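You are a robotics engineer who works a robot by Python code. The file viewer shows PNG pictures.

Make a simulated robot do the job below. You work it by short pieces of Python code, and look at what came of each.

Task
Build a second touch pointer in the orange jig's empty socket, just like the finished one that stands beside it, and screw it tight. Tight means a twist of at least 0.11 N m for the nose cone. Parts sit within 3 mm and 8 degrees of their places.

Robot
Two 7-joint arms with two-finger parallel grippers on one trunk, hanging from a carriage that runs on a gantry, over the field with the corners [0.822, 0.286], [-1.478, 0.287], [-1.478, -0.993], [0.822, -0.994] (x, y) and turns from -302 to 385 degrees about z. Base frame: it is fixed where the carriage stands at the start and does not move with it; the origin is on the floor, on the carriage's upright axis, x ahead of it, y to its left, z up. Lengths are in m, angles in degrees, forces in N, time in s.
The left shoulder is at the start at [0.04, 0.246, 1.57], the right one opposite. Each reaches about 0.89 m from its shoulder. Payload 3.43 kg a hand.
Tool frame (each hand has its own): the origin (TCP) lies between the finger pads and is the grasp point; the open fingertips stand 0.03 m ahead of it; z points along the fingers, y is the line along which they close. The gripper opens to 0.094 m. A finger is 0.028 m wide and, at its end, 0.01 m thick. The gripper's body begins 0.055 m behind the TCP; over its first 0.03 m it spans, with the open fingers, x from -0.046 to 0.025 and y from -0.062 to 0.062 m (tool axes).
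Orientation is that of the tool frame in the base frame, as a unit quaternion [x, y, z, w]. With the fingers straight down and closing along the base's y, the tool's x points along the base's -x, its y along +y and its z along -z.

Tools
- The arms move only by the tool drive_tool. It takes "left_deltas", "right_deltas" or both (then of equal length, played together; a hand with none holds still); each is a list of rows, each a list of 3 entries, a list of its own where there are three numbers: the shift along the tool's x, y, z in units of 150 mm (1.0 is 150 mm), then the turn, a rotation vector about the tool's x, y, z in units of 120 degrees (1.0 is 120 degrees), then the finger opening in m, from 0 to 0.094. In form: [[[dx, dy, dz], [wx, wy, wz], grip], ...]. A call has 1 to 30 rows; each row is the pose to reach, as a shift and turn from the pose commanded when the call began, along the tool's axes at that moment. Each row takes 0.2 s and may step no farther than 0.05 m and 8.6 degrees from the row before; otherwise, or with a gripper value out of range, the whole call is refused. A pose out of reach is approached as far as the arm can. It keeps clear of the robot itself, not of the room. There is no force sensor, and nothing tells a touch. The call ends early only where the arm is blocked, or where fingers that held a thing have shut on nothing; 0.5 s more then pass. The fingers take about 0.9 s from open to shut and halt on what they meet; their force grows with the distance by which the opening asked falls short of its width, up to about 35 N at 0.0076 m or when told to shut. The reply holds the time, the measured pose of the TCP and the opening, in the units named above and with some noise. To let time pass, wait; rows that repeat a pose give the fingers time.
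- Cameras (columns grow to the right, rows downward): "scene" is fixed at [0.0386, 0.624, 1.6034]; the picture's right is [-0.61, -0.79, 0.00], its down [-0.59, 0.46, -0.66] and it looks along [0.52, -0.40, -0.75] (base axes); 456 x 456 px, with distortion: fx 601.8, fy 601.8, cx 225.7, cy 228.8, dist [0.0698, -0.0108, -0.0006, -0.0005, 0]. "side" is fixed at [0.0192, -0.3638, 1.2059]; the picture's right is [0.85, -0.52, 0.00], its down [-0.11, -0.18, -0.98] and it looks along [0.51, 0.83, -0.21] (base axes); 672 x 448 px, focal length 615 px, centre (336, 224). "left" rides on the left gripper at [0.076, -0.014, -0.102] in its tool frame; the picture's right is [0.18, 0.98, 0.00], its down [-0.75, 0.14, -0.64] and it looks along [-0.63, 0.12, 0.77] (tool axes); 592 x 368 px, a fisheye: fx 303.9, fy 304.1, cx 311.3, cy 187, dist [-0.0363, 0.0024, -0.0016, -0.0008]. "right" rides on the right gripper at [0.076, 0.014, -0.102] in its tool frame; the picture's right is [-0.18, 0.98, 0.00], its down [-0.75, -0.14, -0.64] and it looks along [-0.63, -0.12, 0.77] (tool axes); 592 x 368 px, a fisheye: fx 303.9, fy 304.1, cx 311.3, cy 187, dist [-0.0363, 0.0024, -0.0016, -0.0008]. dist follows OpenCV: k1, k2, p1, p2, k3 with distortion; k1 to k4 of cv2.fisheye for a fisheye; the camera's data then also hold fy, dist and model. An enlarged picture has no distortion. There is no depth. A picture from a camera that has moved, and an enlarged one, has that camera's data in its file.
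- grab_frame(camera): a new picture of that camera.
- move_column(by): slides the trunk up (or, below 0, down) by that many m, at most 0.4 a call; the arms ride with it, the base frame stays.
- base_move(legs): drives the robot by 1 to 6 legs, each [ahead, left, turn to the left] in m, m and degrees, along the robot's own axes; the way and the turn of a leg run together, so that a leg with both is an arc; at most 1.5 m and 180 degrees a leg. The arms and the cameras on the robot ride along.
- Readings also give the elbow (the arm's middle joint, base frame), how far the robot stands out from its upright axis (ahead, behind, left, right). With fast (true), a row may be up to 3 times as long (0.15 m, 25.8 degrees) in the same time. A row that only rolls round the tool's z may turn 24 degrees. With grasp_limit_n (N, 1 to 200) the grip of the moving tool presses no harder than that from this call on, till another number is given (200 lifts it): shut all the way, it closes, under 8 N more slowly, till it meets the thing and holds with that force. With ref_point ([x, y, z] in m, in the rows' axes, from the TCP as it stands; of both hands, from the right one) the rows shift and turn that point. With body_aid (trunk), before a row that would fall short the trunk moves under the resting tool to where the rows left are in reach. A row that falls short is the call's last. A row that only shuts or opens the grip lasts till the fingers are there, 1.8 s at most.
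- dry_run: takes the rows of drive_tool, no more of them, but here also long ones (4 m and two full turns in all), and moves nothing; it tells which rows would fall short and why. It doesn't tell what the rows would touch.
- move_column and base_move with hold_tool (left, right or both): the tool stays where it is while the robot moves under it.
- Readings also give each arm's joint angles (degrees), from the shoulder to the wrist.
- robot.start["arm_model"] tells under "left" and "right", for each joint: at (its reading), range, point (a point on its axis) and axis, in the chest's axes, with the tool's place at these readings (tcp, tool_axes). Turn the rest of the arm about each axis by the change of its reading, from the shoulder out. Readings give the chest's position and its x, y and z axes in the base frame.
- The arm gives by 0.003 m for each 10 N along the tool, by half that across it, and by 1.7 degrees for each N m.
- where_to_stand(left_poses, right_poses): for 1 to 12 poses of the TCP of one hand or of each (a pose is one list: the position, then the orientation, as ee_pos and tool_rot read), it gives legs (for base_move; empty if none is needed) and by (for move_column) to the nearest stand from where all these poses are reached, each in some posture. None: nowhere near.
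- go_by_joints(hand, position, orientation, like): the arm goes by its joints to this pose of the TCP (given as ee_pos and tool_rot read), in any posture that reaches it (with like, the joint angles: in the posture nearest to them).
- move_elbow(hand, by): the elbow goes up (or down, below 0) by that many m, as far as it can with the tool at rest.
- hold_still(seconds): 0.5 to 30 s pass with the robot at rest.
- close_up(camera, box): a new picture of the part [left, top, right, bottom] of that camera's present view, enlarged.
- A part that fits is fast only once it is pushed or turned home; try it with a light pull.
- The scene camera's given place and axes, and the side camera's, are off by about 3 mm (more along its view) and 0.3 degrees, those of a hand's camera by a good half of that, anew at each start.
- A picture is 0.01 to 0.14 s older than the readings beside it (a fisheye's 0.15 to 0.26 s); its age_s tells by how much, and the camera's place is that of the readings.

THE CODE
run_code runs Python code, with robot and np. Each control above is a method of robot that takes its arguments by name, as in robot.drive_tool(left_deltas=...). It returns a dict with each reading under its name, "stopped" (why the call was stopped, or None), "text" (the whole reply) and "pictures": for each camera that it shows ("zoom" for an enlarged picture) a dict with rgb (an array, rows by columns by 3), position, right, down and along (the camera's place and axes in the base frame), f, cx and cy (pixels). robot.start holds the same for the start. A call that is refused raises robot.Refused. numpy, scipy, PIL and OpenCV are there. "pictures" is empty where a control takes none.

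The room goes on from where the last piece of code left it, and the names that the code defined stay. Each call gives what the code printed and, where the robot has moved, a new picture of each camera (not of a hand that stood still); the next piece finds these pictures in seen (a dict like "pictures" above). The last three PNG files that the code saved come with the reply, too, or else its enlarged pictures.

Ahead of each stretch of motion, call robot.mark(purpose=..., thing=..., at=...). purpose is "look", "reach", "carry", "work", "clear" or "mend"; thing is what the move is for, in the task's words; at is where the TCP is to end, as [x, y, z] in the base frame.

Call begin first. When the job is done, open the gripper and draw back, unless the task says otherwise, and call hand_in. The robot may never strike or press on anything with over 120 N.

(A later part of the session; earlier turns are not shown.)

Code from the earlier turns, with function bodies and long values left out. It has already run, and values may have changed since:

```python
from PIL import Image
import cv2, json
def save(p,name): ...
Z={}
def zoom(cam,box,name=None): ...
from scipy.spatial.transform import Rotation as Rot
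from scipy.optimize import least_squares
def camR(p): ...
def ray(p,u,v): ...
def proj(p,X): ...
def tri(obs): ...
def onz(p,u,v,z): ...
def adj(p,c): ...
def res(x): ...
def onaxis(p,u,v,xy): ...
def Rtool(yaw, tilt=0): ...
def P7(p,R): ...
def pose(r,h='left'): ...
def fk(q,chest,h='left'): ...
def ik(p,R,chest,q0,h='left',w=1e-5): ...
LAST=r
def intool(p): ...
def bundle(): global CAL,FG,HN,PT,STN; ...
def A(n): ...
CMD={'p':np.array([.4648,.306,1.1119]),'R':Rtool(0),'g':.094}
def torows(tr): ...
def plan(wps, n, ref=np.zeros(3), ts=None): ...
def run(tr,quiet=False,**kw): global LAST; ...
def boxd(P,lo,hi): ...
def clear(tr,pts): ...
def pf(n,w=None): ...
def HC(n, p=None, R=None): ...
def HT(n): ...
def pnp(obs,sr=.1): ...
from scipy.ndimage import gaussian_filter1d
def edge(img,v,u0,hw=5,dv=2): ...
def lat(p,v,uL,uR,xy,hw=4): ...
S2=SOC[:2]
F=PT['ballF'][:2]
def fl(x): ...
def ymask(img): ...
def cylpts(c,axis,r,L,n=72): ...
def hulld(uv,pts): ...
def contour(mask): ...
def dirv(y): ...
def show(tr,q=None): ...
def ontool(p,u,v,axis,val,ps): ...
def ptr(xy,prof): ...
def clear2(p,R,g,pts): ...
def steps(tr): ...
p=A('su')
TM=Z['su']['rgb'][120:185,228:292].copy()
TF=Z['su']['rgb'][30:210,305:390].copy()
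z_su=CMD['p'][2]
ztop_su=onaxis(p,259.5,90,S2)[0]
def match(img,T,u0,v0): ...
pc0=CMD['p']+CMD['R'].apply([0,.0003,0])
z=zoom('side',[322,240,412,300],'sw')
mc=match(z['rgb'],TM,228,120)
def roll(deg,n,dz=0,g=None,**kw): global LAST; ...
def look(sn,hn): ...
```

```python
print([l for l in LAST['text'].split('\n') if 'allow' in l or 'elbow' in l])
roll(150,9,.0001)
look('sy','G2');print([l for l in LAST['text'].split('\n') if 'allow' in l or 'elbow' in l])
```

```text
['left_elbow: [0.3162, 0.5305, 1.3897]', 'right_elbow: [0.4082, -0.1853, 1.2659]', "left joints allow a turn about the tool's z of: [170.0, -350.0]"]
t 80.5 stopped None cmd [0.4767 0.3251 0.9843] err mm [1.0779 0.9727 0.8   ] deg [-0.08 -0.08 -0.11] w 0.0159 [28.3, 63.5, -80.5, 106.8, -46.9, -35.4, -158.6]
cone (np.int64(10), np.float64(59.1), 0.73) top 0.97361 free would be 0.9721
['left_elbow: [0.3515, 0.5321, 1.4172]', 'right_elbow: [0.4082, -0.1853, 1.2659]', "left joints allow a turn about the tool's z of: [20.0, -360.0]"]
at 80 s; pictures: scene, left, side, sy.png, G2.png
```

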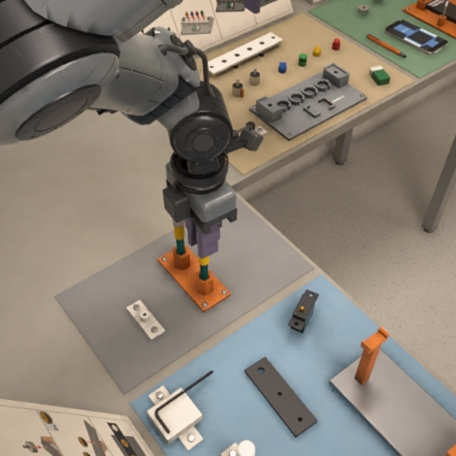

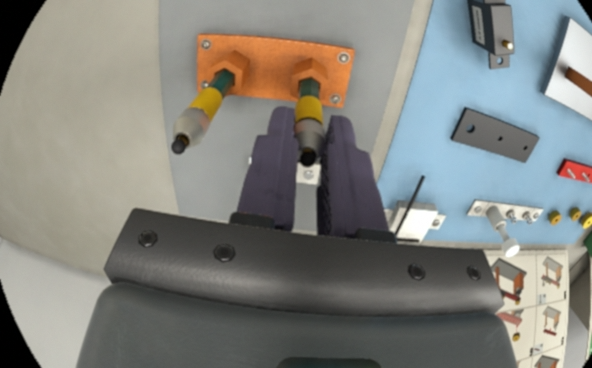

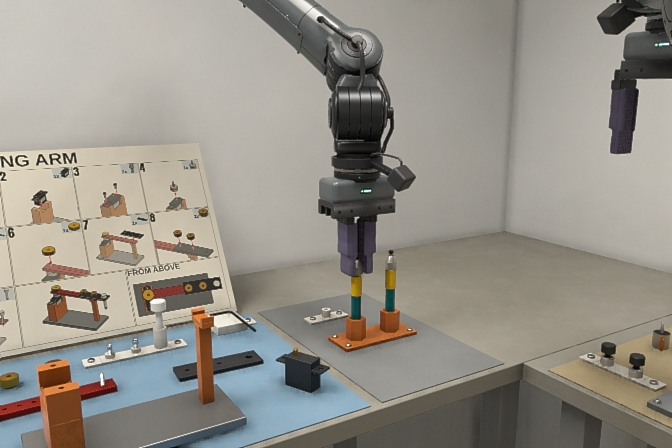

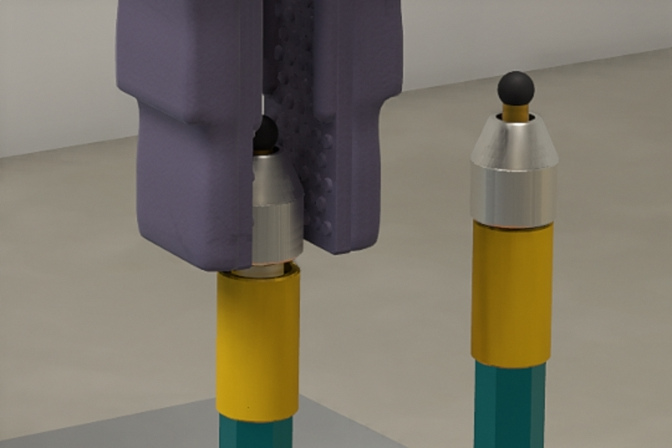

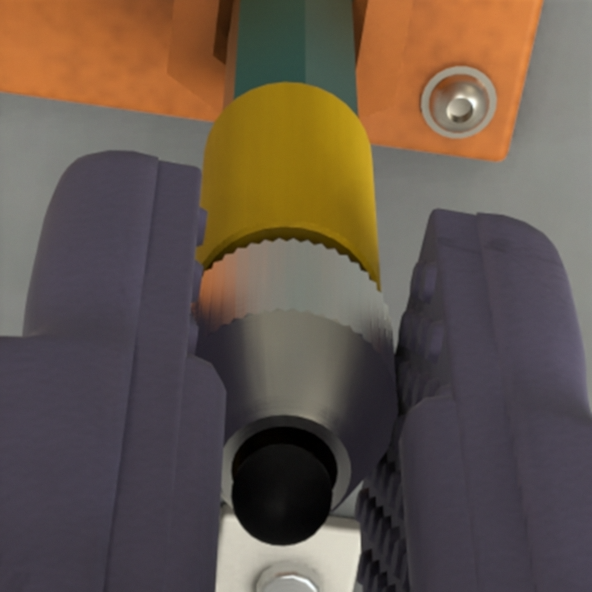

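```python
run([(CMD['p'],CMD['R'],.027)])
roll(-330,17)
look('sz','G3');print([l for l in LAST['text'].split('\n') if 'allow' in l or 'left_elbow' in l])
ok=LAST['stopped'] is None and match(Z['sz']['rgb'],TM,228,120)[1]>56
if ok:
    run([(CMD['p'],CMD['R'],0.0)])
    zoom('left',[265,85,355,175],'G4')
    roll(330,19,.0014)
    look('sA','G5');print([l for l in LAST['text'].split('\n') if 'allow' in l or 'left_elbow' in l])
```

```text
t 81.3 stopped None cmd [0.4767 0.3251 0.9843] err mm [-0.6221  0.9727 -0.8   ] deg [-0.01 -0.16 -0.19] w 0.0271 [28.2, 63.5, -80.5, 106.6, -46.7, -35.3, -158.9] [0.2208, 0.0015, 1.57]
t 85.3 stopped None cmd [0.4767 0.3251 0.9843] err mm [-0.8221  0.7727 -0.6   ] deg [-0.21  0.15  0.28] w 0.0271 [-11.0, 48.6, -24.2, 104.6, -63.4, -48.2, 152.9]
cone (np.int64(-8), np.float64(57.2), 0.91) top 0.97398 free would be 0.9721
['left_elbow: [0.2431, 0.4919, 1.335]', "left joints allow a turn about the tool's z of: [350.0, -170.0]"]
t 86.9 stopped None cmd [0.4767 0.3251 0.9843] err mm [-0.8221  0.7727 -0.7   ] deg [-0.31  0.1   0.03] w 0.0161 [-11.0, 48.6, -24.2, 104.6, -63.4, -48.2, 152.8] [0.219, 0.0004, 1.5695]
t 91.3 stopped None cmd [0.4767 0.3251 0.9829] err mm [-0.0221  1.9727  1.    ] deg [-0.17 -0.15  0.06] w 0.0161 [29.6, 63.5, -82.3, 106.5, -46.3, -34.8, -158.3]
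cone (np.int64(5), np.float64(61.3), 0.72) top 0.97318 free would be 0.9707
['left_elbow: [0.3538, 0.5354, 1.4141]', "left joints allow a turn about the tool's z of: [20.0, -360.0]"]
at 91 s; pictures: scene, side, G4.png, sA.png, G5.png
```

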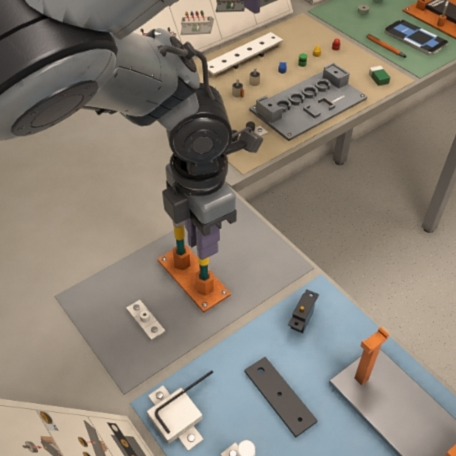

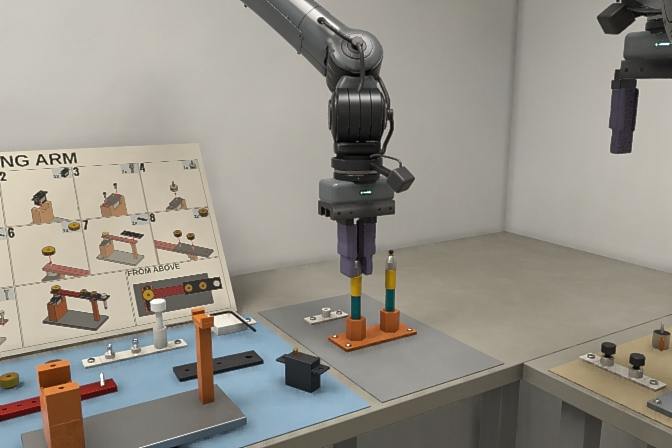

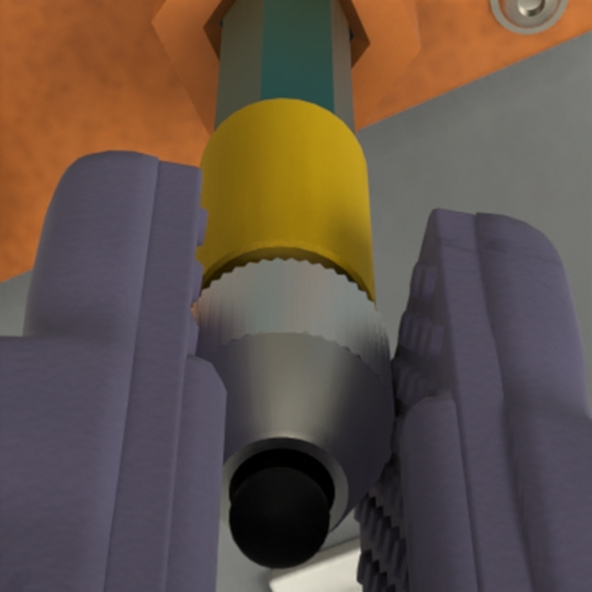

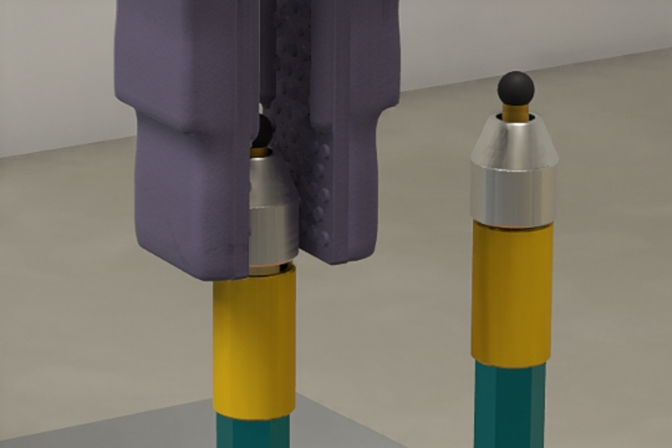

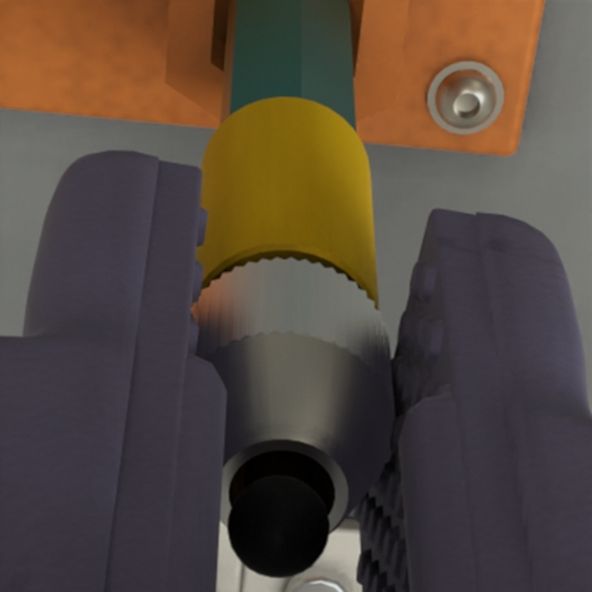

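```python
run([(CMD['p'],CMD['R'],.027)])
roll(-330,17)
look('sB','G6')
def vedge(img,u0,u1,v0,hw):
    col=img[:,u0:u1].astype(float).mean(1);g=np.linalg.norm(gaussian_filter1d(col,.8,axis=0,order=1),axis=1)
    i=v0-hw+np.argmax(g[v0-hw:v0+hw+1]);return round(i+.5*(g[i-1]-g[i+1])/(g[i-1]-2*g[i]+g[i+1]),2)
def strip(ns,box=(170,100,350,300),k=2,name='strip.png'):
    im=np.hstack([Z[n]['rgb'][box[1]:box[3],box[0]:box[2]] for n in ns]);Image.fromarray(im).resize((im.shape[1]*k,im.shape[0]*k),Image.BICUBIC).save(name)
strip(['sw','sx','sy','sz','sA','sB'],(195,100,320,300))
print(LAST['chest position'],LAST['robot x, y, heading'])
```

```text
t 92.0 stopped None cmd [0.4767 0.3251 0.9829] err mm [ 0.9779  0.5727 -1.1   ] deg [-0.09 -0.24  0.06] w 0.0273 [29.5, 63.4, -82.4, 106.4, -46.1, -35.0, -158.4] [0.219, 0.0004, 1.5696]
t 96.0 stopped None cmd [0.4767 0.3251 0.9829] err mm [-0.0221 -0.4273  0.5   ] deg [-0.05  0.1   0.18] w 0.0273 [-10.5, 48.8, -25.2, 104.4, -62.8, -48.2, 152.9]
cone (np.int64(-7), np.float64(62.2), 0.92) top 0.97301 free would be 0.9707
[0.2189, 0.0004, 1.5698] [0.2212, 0.0021, 0.1]
at 96 s; pictures: scene, left, side, sB.png, G6.png, strip.png
```

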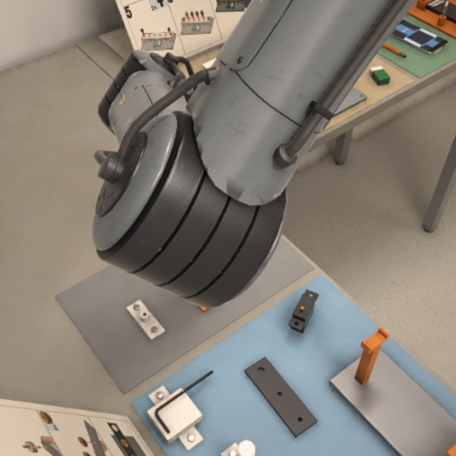

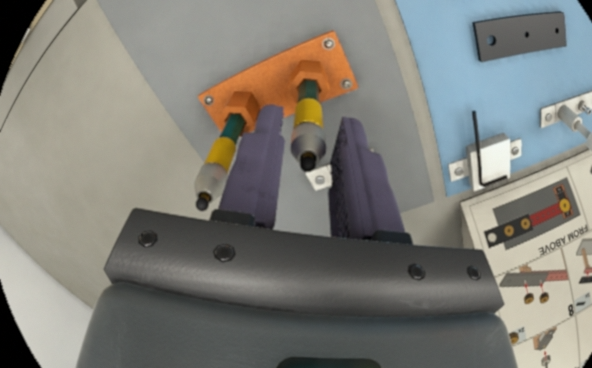

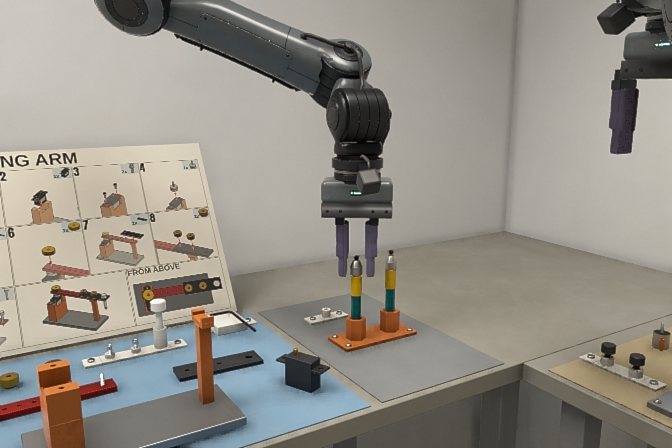

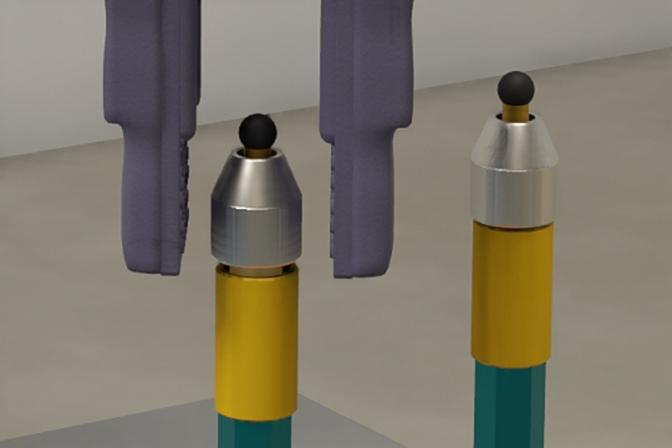

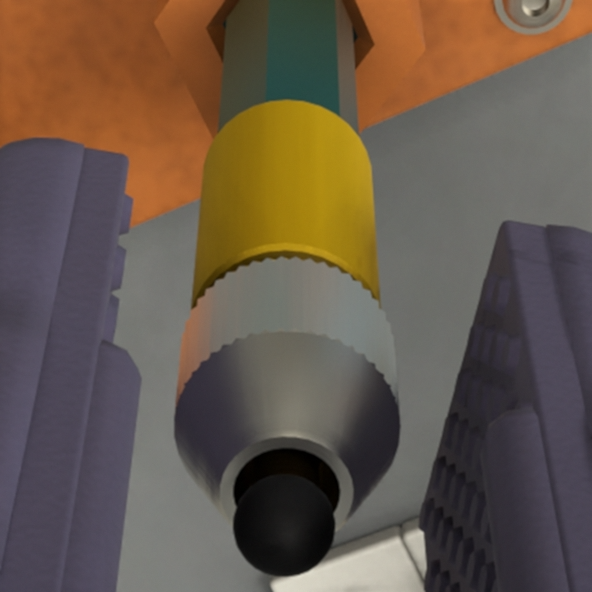

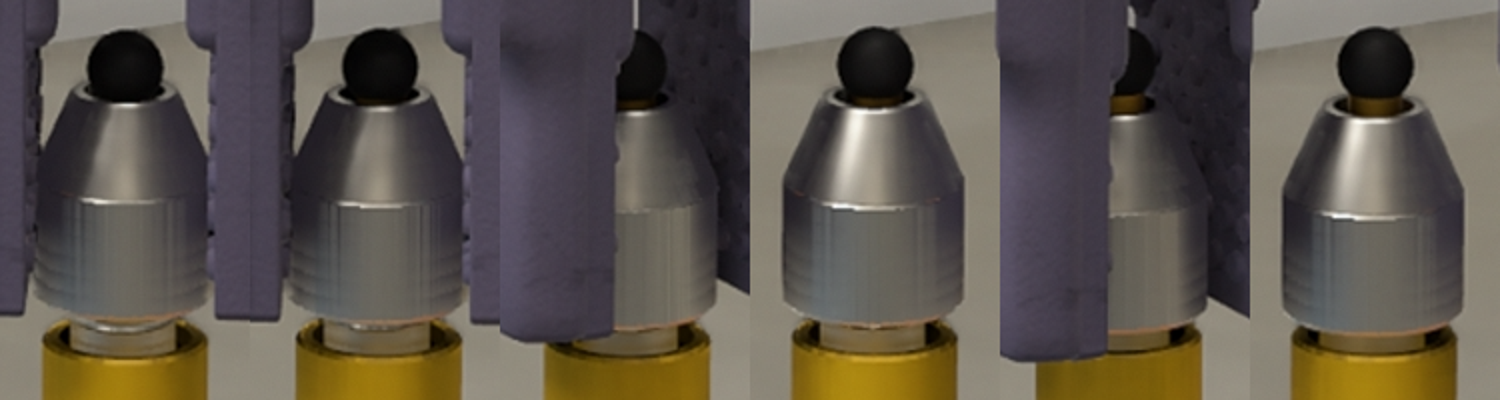

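```python
run([(CMD['p'],CMD['R'],0.0)])
zoom('left',[265,85,355,175],'G7')
roll(330,19,.0009)
look('sC','G8')
strip(['G7','G8'],(170,230,410,380),3)
```

```text
t 97.5 stopped None cmd [0.4767 0.3251 0.9829] err mm [ 0.0779 -0.5273  0.5   ] deg [-0.15  0.05  0.03] w 0.0158 [-10.5, 48.8, -25.2, 104.4, -62.7, -48.2, 152.9] [0.219, 0.0004, 1.5698]
t 102.1 stopped None cmd [0.4767 0.3251 0.982 ] err mm [-0.5221  0.7727  0.6   ] deg [ 0.   -0.   -0.27] w 0.0158 [28.8, 63.2, -81.3, 106.2, -46.7, -35.0, -158.6]
cone (np.int64(8), np.float64(67.2), 0.73) top 0.97204 free would be 0.9698
at 102 s; pictures: scene, left, side, sC.png, G8.png, strip.png
```

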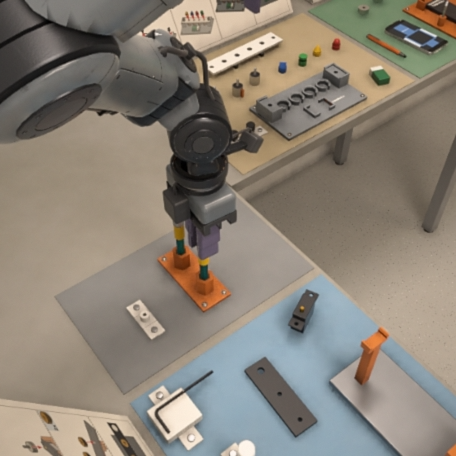

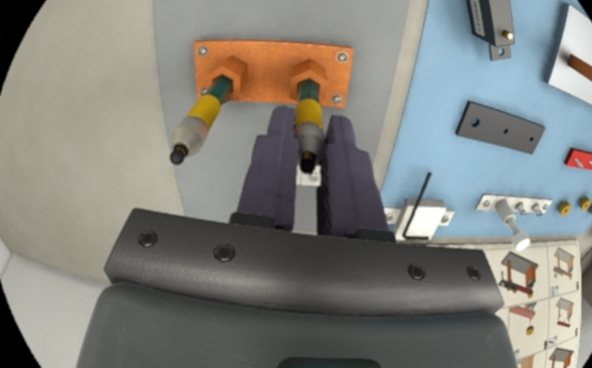

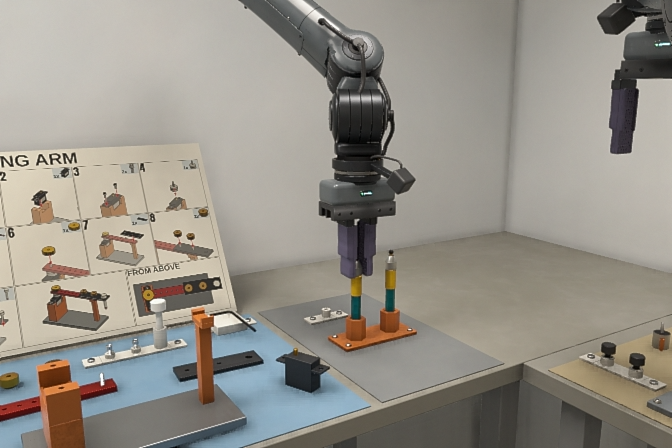

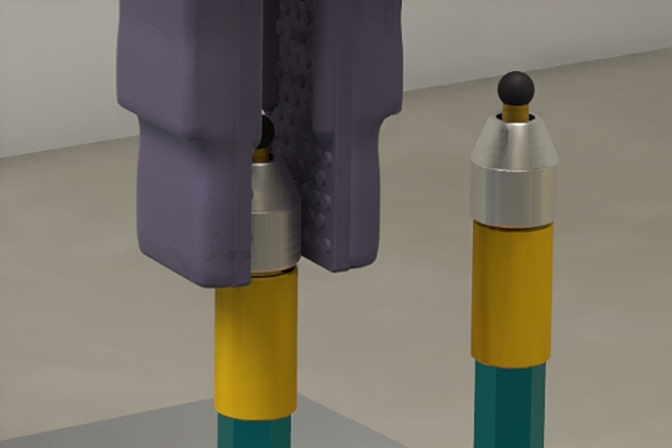

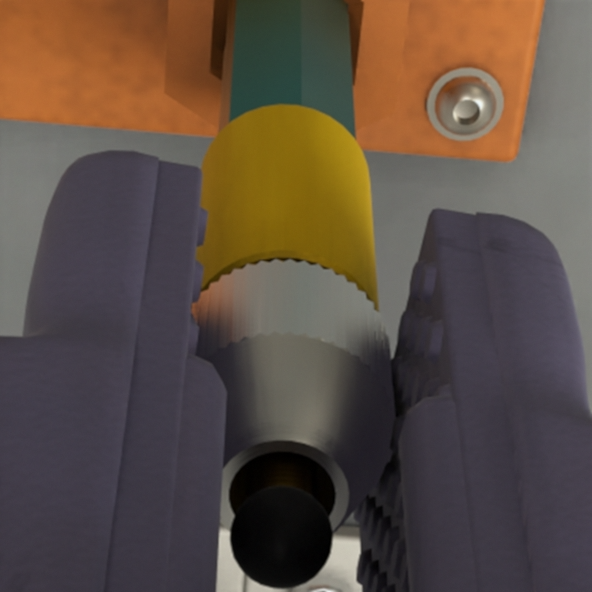

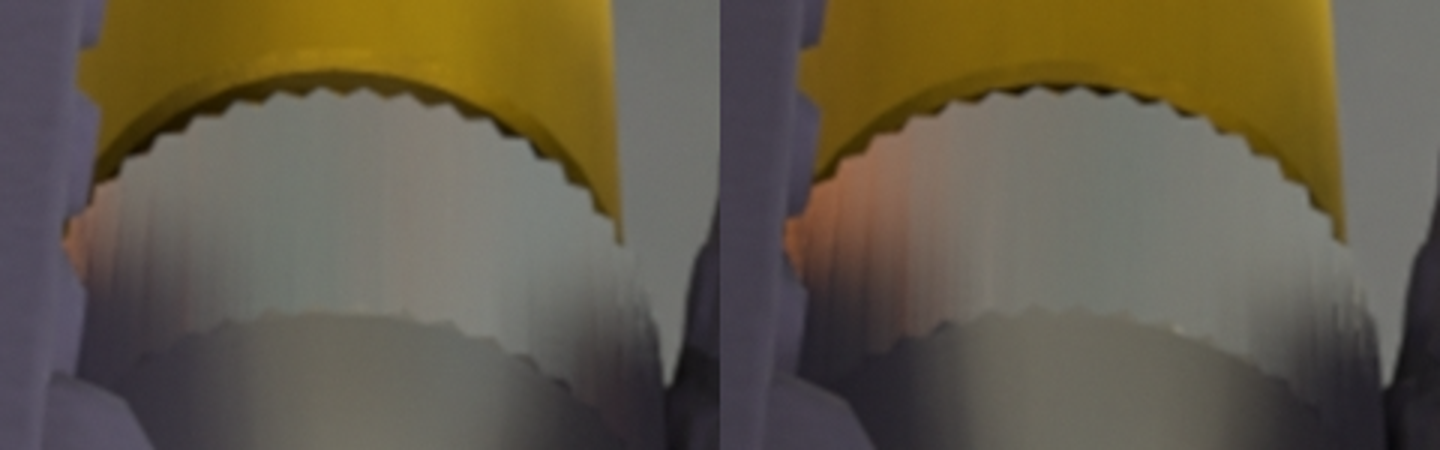

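```python
run([(CMD['p'],CMD['R'],.027)])
roll(-330,17,-.0003)
look('sD','H0')
from scipy.ndimage import map_coordinates
def shoulder(n,uc,v0):
    im=Z[n]['rgb'].astype(float).mean(2);col=im[:,uc-8:uc+9].mean(1);i=v0-6+np.argmax(-gaussian_filter1d(col,.8,order=2)[v0-6:v0+7]);return i
for n,v in (('sw',200),('sz',204),('sB',208),('sD',213)): print(n,shoulder(n,257,v),vedge(Z[n]['rgb'],250,265,v+59,4),vedge(Z[n]['rgb'],250,265,420,5))
p=A('sD');print('finished top',onaxis(p,516,117,F),'ball',onaxis(p,516,88.5,F))
im=np.hstack([Z['sD']['rgb'][100:300,195:320],Z['sD']['rgb'][57:257,453:578]]);Image.fromarray(im).resize((1000,800),Image.BICUBIC).save('strip.png')
```

```text
t 102.9 stopped None cmd [0.4767 0.3251 0.982 ] err mm [-0.5221 -1.7273 -1.7   ] deg [ 0.   -0.   -0.27] w 0.0269 [28.7, 63.1, -81.3, 106.3, -46.7, -35.3, -158.5] [0.219, 0.0004, 1.5698]
t 106.7 stopped None cmd [0.4767 0.3251 0.9823] err mm [-0.3221  0.2727  1.2   ] deg [0.1  0.05 0.18] w 0.0269 [-10.6, 48.8, -25.4, 104.3, -62.5, -48.4, 152.8]
cone (np.int64(-8), np.float64(66.7), 0.91) top 0.97213 free would be 0.9701
sw 201 262.83 422.07
sz 204 263.02 420.17
sB 209 267.92 420.7
sD 213 272.48 420.6
finished top (np.float64(0.9713), 0.0002) ball (np.float64(0.977), 0.0001)
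at 107 s; pictures: scene, left, side, sD.png, H0.png, strip.png
```

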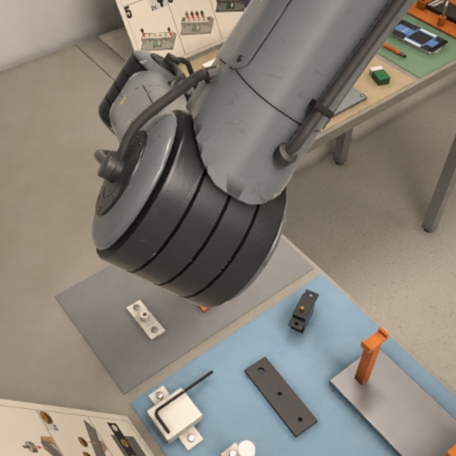

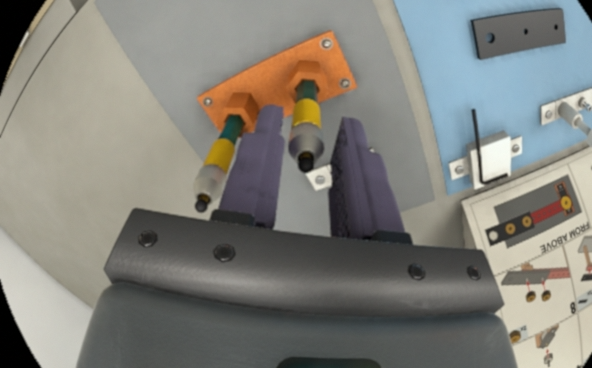

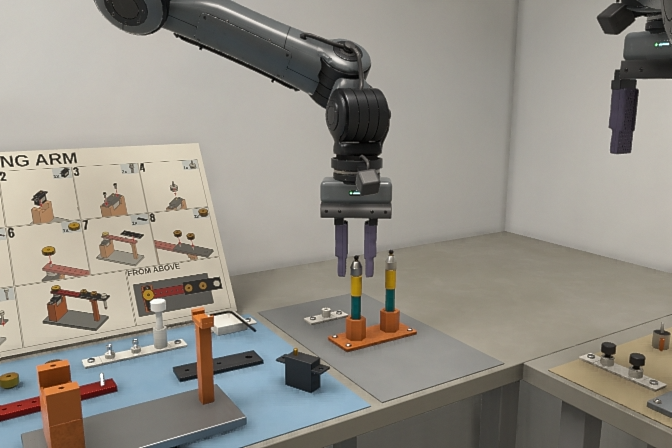

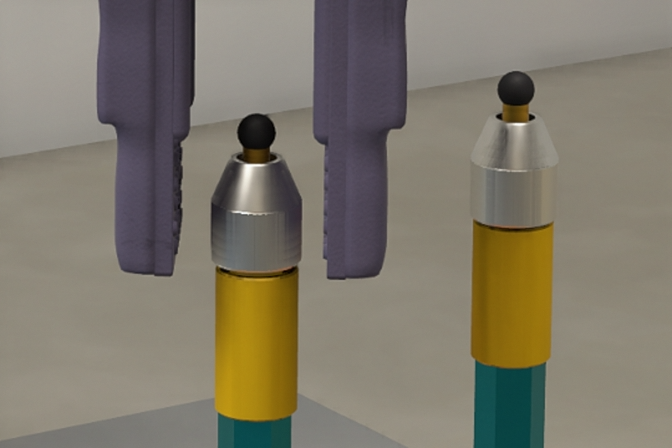

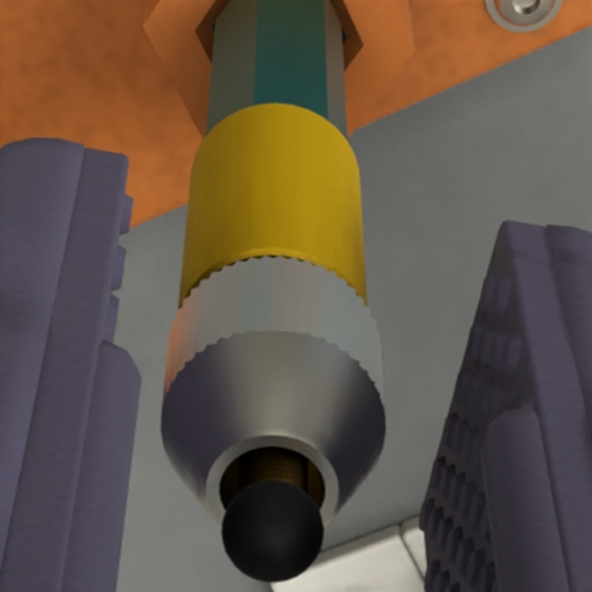

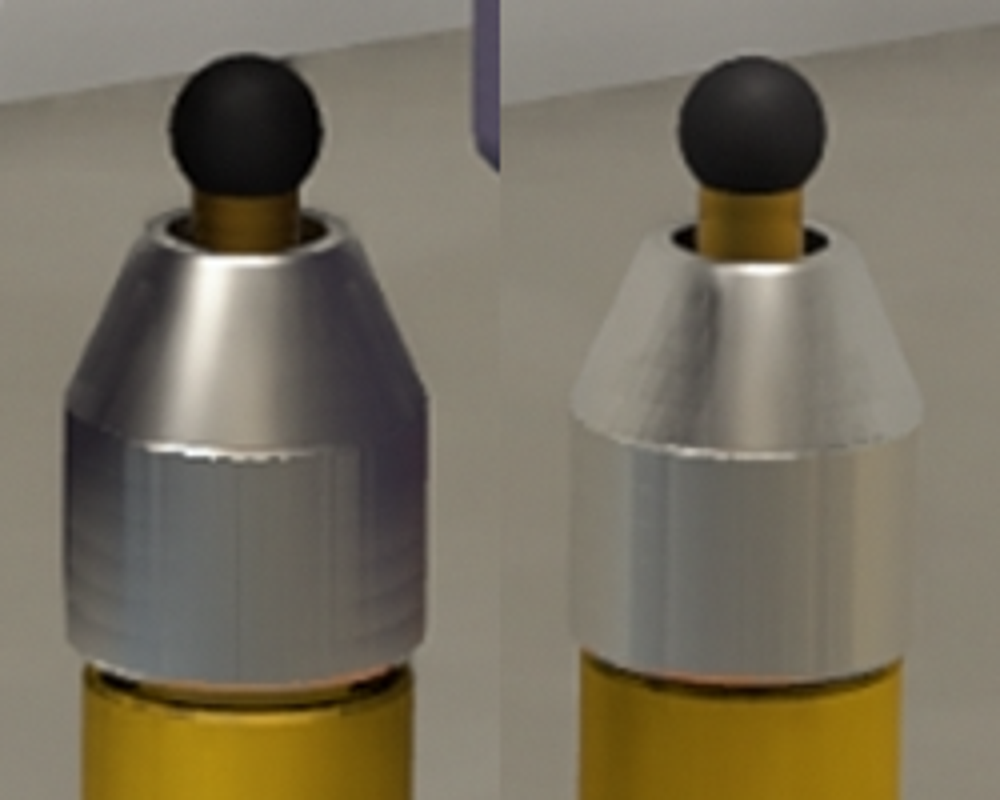

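```python
pg=CMD['p']+CMD['R'].apply([0,-.0004,0])
run([(pg,CMD['R'],.027),(pg,CMD['R'],0.0)])
KB=[285,112,340,167]
zoom('left',KB,'K0')
roll(202,13,.0007)
look('sE','H1');zoom('left',KB,'K1')
strip(['K0','K1'],(60,80,480,340),2)
```

```text
t 108.4 stopped None cmd [0.477  0.3249 0.9823] err mm [-0.2498  0.6022  1.1   ] deg [0.1  0.05 0.18] w 0.016 [-10.6, 48.8, -25.4, 104.3, -62.5, -48.3, 152.8] [0.2197, -0.0003, 1.571]
t 111.4 stopped None cmd [0.477  0.3249 0.9816] err mm [ 0.3502  0.8022 -0.5   ] deg [ 0.19  0.17 -0.26] w 0.016 [15.0, 61.3, -63.3, 105.4, -51.3, -38.2, -35.6]
cone (np.int64(-13), np.float64(71.3), 0.84) top 0.97124 free would be 0.9694
at 111 s; pictures: scene, left, side, H1.png, K1.png, strip.png
```

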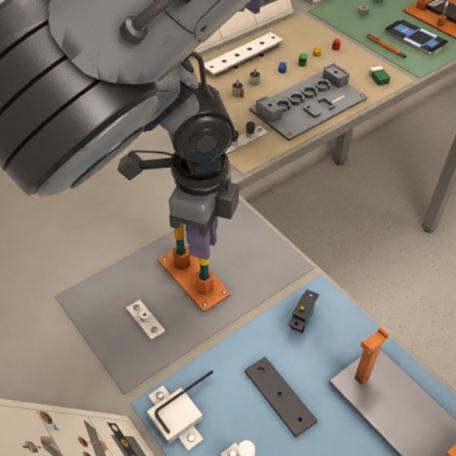

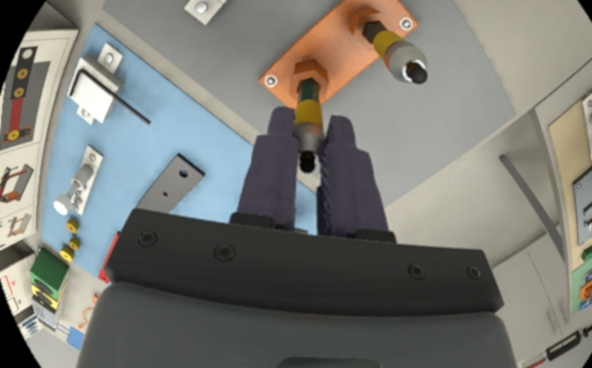

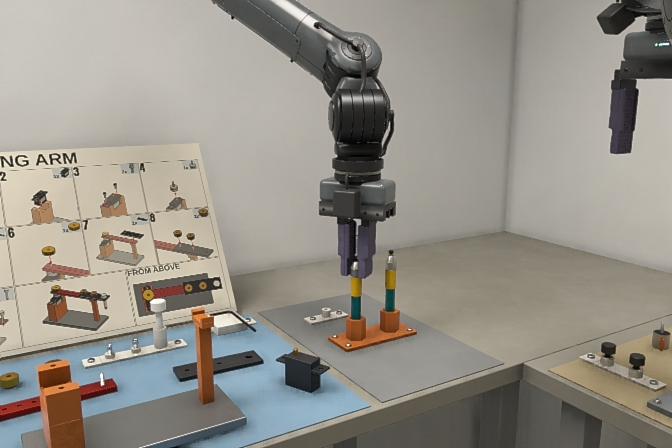

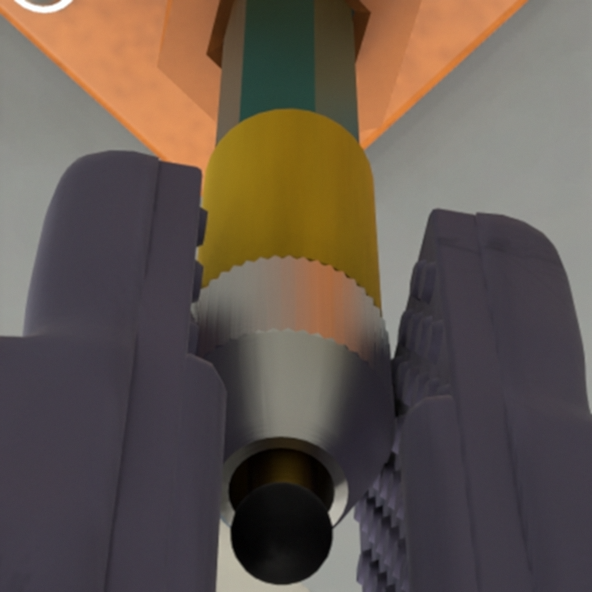

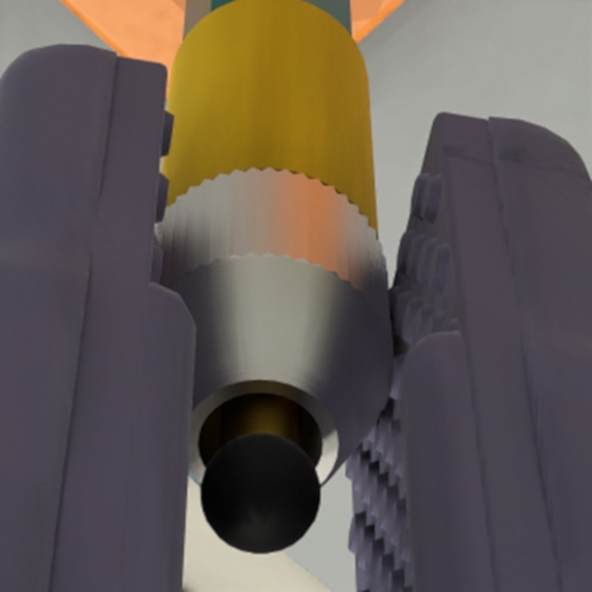

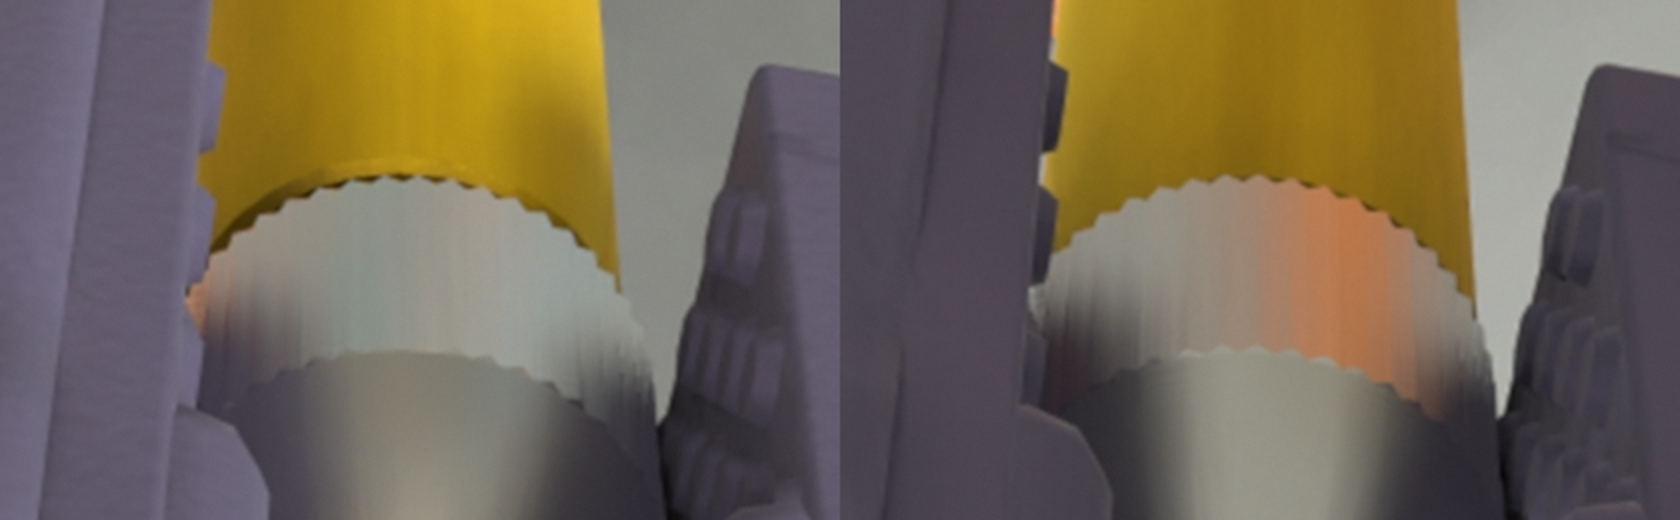

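```python
def phase(n,N=None):
    im=Z[n]['rgb'][...,2].astype(float);h=HT(n);P=[]
    for u in range(185,362):
        col=gaussian_filter1d(im[150:235,u],.8,order=1);i=int(np.argmax(col[1:-1]))+1
        v=150+i+.5*(col[i-1]-col[i+1])/(col[i-1]-2*col[i]+col[i+1]);P.append(onz(h,u,v,.0313)[:2])
    P=np.array(P);s=least_squares(lambda c:np.linalg.norm(P-c,axis=1)-.0084,[0,0],x_scale=1e-3)
    a=np.arctan2(*(P-s.x).T[::-1]);r=s.fun-np.polyval(np.polyfit(a,s.fun,3),a)
    if N is None: return max(range(25,60),key=lambda k:abs((r*np.exp(1j*k*a)).sum()))
    return round(np.degrees(np.angle((r*np.exp(1j*N*a)).sum()))/N,2),(s.x*1000).round(2)
NT=phase('K1');print(NT,phase('K0'),phase('K0',NT),phase('K1',NT))
gx,gy=np.meshgrid(np.arange(.20,.60,.0005),np.arange(.19,.54,.0005));GP=np.c_[gx.ravel(),gy.ravel(),np.full(gx.size,.853)]
def topview(k=4):
    fr=[robot.grab_frame(camera='left')['pictures']['left'] for i in range(k)];img=np.mean([f['rgb'] for f in fr],0).astype(np.float32)
    h=HC(fr[0]);uv=proj(h,GP).astype(np.float32);front=((GP-h['position'])@h['along']>0.03)
    m=np.zeros(img.shape[:2],np.uint8);m[3:200,60:560]=255;m[:,215:410]=0
    mx,my=uv[:,0].reshape(gx.shape),uv[:,1].reshape(gx.shape)
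    return cv2.remap(img,mx,my,cv2.INTER_LINEAR),(cv2.remap(m,mx,my,cv2.INTER_NEAREST)*front.reshape(gx.shape)).astype(np.uint8),img
TV=[topview()];PH=[phase('K1',NT)[0]];KS=['K1']
per=360/NT
for i in range(4):
    roll(22,3,.00005)
    n='K%d'%(i+2);zoom('left',KB,n);KS.append(n);ph=phase(n,NT);TV.append(topview())
    dph=(ph[0]-PH[-1]+per/2)%per-per/2;PH.append(ph[0]);print(n,ph,'slip',round(dph,2))
    if abs(dph)>.8 or LAST['stopped']: break
look('sF','H2')
strip(KS,(140,130,420,300),1 if len(KS)>3 else 2)
```

```text
48 48 (np.float64(0.47), array([-1.27, -0.06])) (np.float64(0.52), array([-1.24, -0.05]))
t 112.3 stopped None cmd [0.477  0.3249 0.9816] err mm [-1.5498  1.8022  0.45  ] deg [ 0.35 -0.08 -0.22] w 0.016 [17.3, 61.9, -66.7, 105.8, -50.1, -38.0, -56.6]
K2 (np.float64(0.41), array([-1.19, -0.05])) slip -0.11
t 113.3 stopped None cmd [0.477  0.3249 0.9815] err mm [-1.9498  1.7022  0.5   ] deg [ 0.35  0.08 -0.02] w 0.016 [19.8, 62.2, -70.0, 105.9, -49.4, -37.4, -77.4]
K3 (np.float64(0.19), array([-1.17, -0.06])) slip -0.22
t 114.4 stopped None cmd [0.477  0.3249 0.9815] err mm [-1.7498  2.3022  0.45  ] deg [ 0.08 -0.14 -0.24] w 0.016 [22.2, 62.8, -73.2, 106.0, -48.1, -36.5, -99.2]
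K4 (np.float64(0.15), array([-1.17, -0.06])) slip -0.04
t 115.3 stopped None cmd [0.477  0.3249 0.9814] err mm [-1.1498  1.6022  0.3   ] deg [ 0.05  0.1  -0.28] w 0.016 [24.8, 62.9, -76.4, 105.9, -47.6, -36.0, -120.3]
K5 (np.float64(0.14), array([-1.2 , -0.05])) slip -0.01
cone (np.int64(5), np.float64(88.4), 0.36) top 0.96791 free would be 0.9692
at 115 s; pictures: scene, left, side, sF.png, H2.png, strip.png
```

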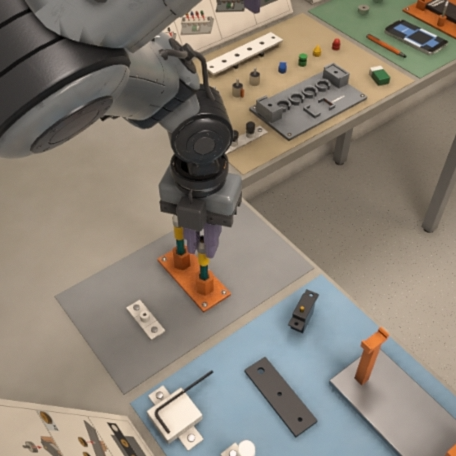

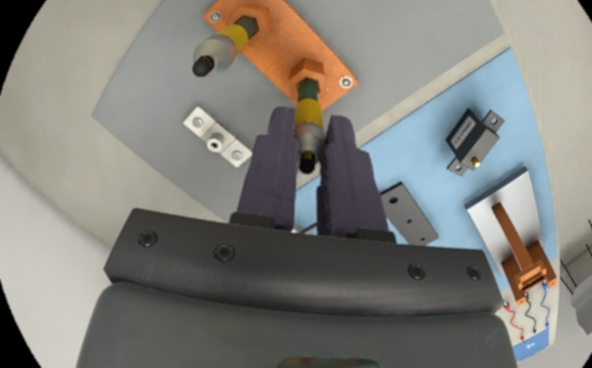

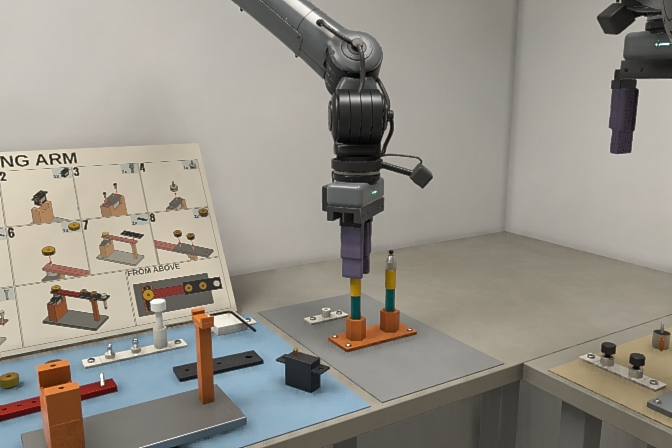

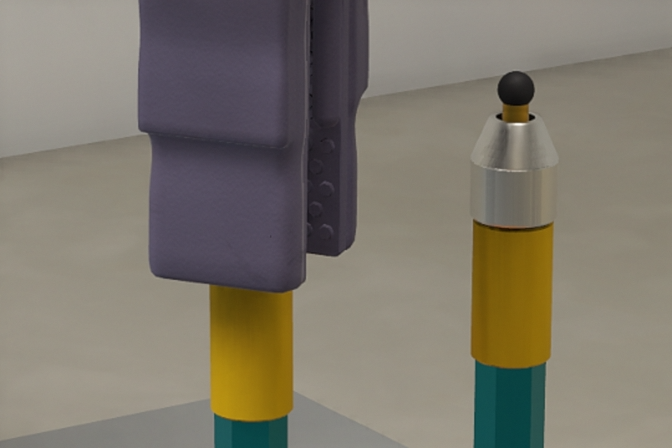

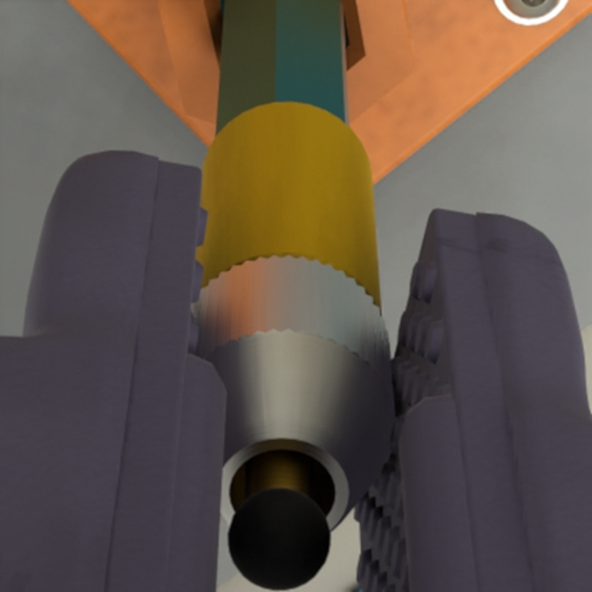

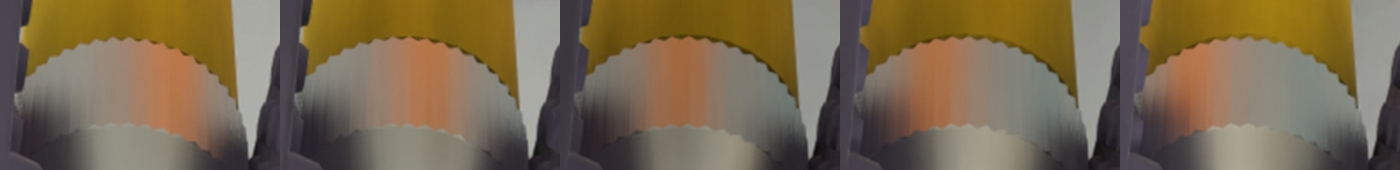

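```python
def tstep(deg,n,shift=(0,0,0),**kw):
    run(plan([(CMD['p']+np.array(shift),CMD['R']*Rot.from_euler('z',deg,degrees=True),0)],n),**kw)
    nm='K%d'%(len(KS)+1);zoom('left',KB,nm);KS.append(nm);ph=phase(nm,NT);TV.append(topview())
    dph=(ph[0]-PH[-1]+per/2)%per-per/2;PH.append(ph[0]);print(nm,ph,'phase change',round(dph,2),'full slip would be',round((-deg+per/2)%per-per/2,2));return dph
tstep(10,3,(.0007,-.0006,0))
look('sG','H3')
```

```text
t 116.2 stopped None cmd [0.4777 0.3243 0.9814] err mm [0.0502 1.8022 1.1   ] deg [ 0.1  -0.06 -0.35] w 0.016 [25.9, 62.9, -77.7, 105.9, -47.3, -35.6, -130.0] [0.2197, -0.0002, 1.571]
K6 (np.float64(0.14), array([-1.26, -0.04])) phase change 0.0 full slip would be -2.5
cone (np.int64(-9), np.float64(87.9), 0.39) top 0.96801 free would be 0.9692
at 116 s; pictures: scene, left, side, K6.png, sG.png, H3.png
```

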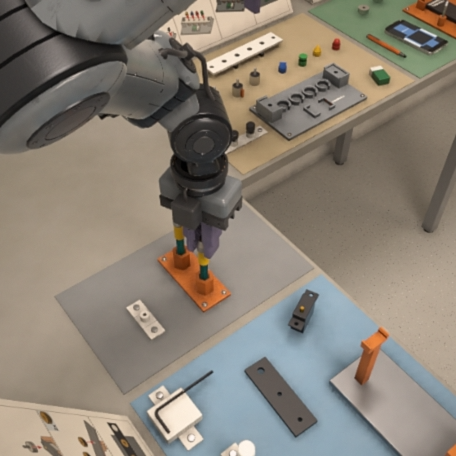

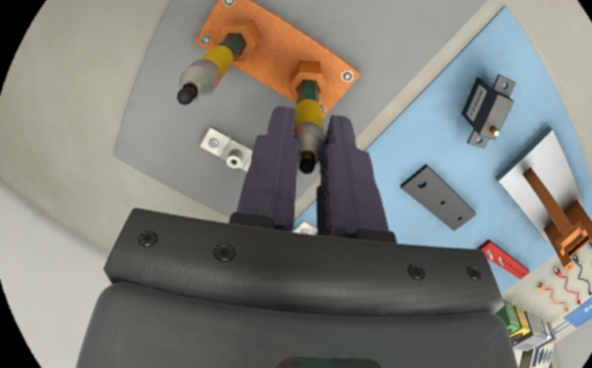

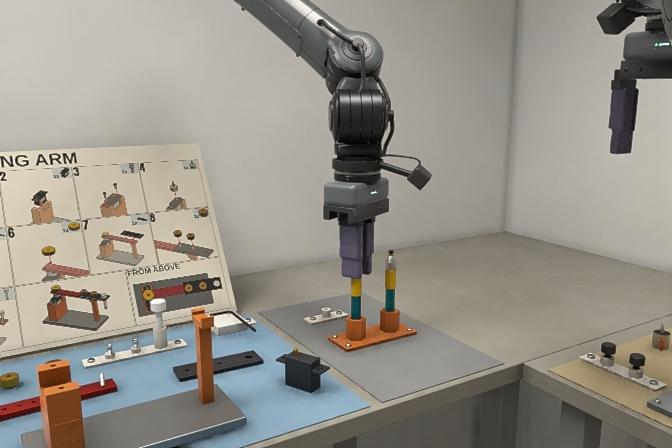

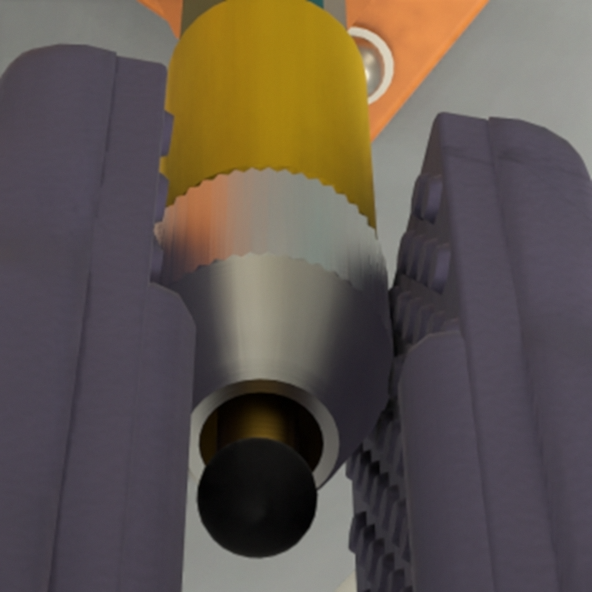

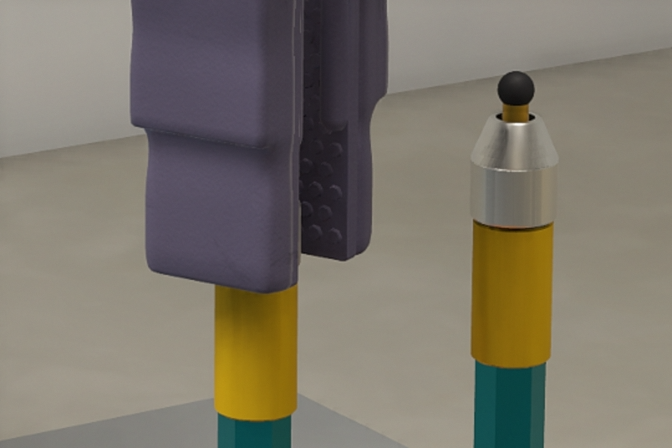

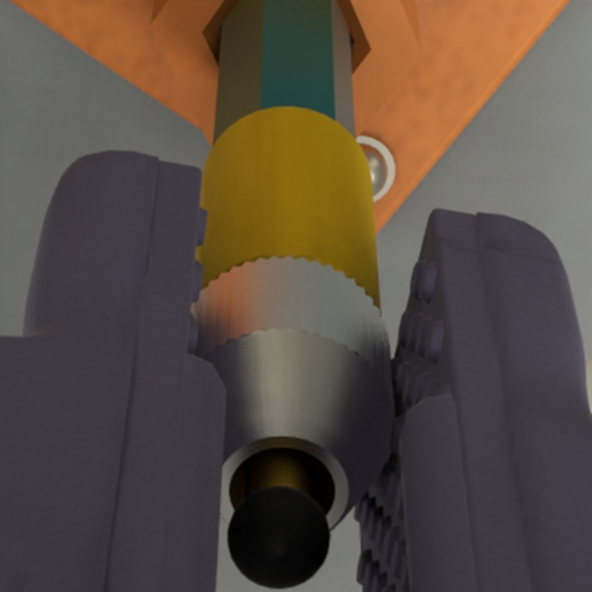

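```python
for i in range(2):
    dph=tstep(19,4,(0,0,-.00005))
    if abs(dph)>.6 or LAST['stopped']: break
look('sH','H4');print([l for l in LAST['text'].split('\n') if 'allow' in l])
```

```text
t 117.3 stopped None cmd [0.4777 0.3243 0.9814] err mm [-0.4498  1.5022  1.15  ] deg [ 0.09 -0.08  0.08] w 0.016 [27.9, 63.0, -80.5, 106.1, -46.6, -35.5, -147.8] [0.2197, -0.0002, 1.571]
K7 (np.float64(0.12), array([-1.28, -0.05])) phase change -0.02 full slip would be 3.5
t 118.4 stopped None cmd [0.4777 0.3243 0.9813] err mm [-0.7498  0.7022  1.4   ] deg [0.34 0.12 0.09] w 0.016 [30.1, 62.9, -83.2, 106.1, -46.2, -35.3, -165.9] [0.2198, -0.0001, 1.571]
K8 (np.float64(0.14), array([-1.28, -0.04])) phase change 0.02 full slip would be 3.5
cone (np.int64(6), np.float64(73.1), 0.8) top 0.97089 free would be 0.9691
["left joints allow a turn about the tool's z of: [10.0, -360.0]"]
at 118 s; pictures: scene, left, side, K8.png, sH.png, H4.png
```

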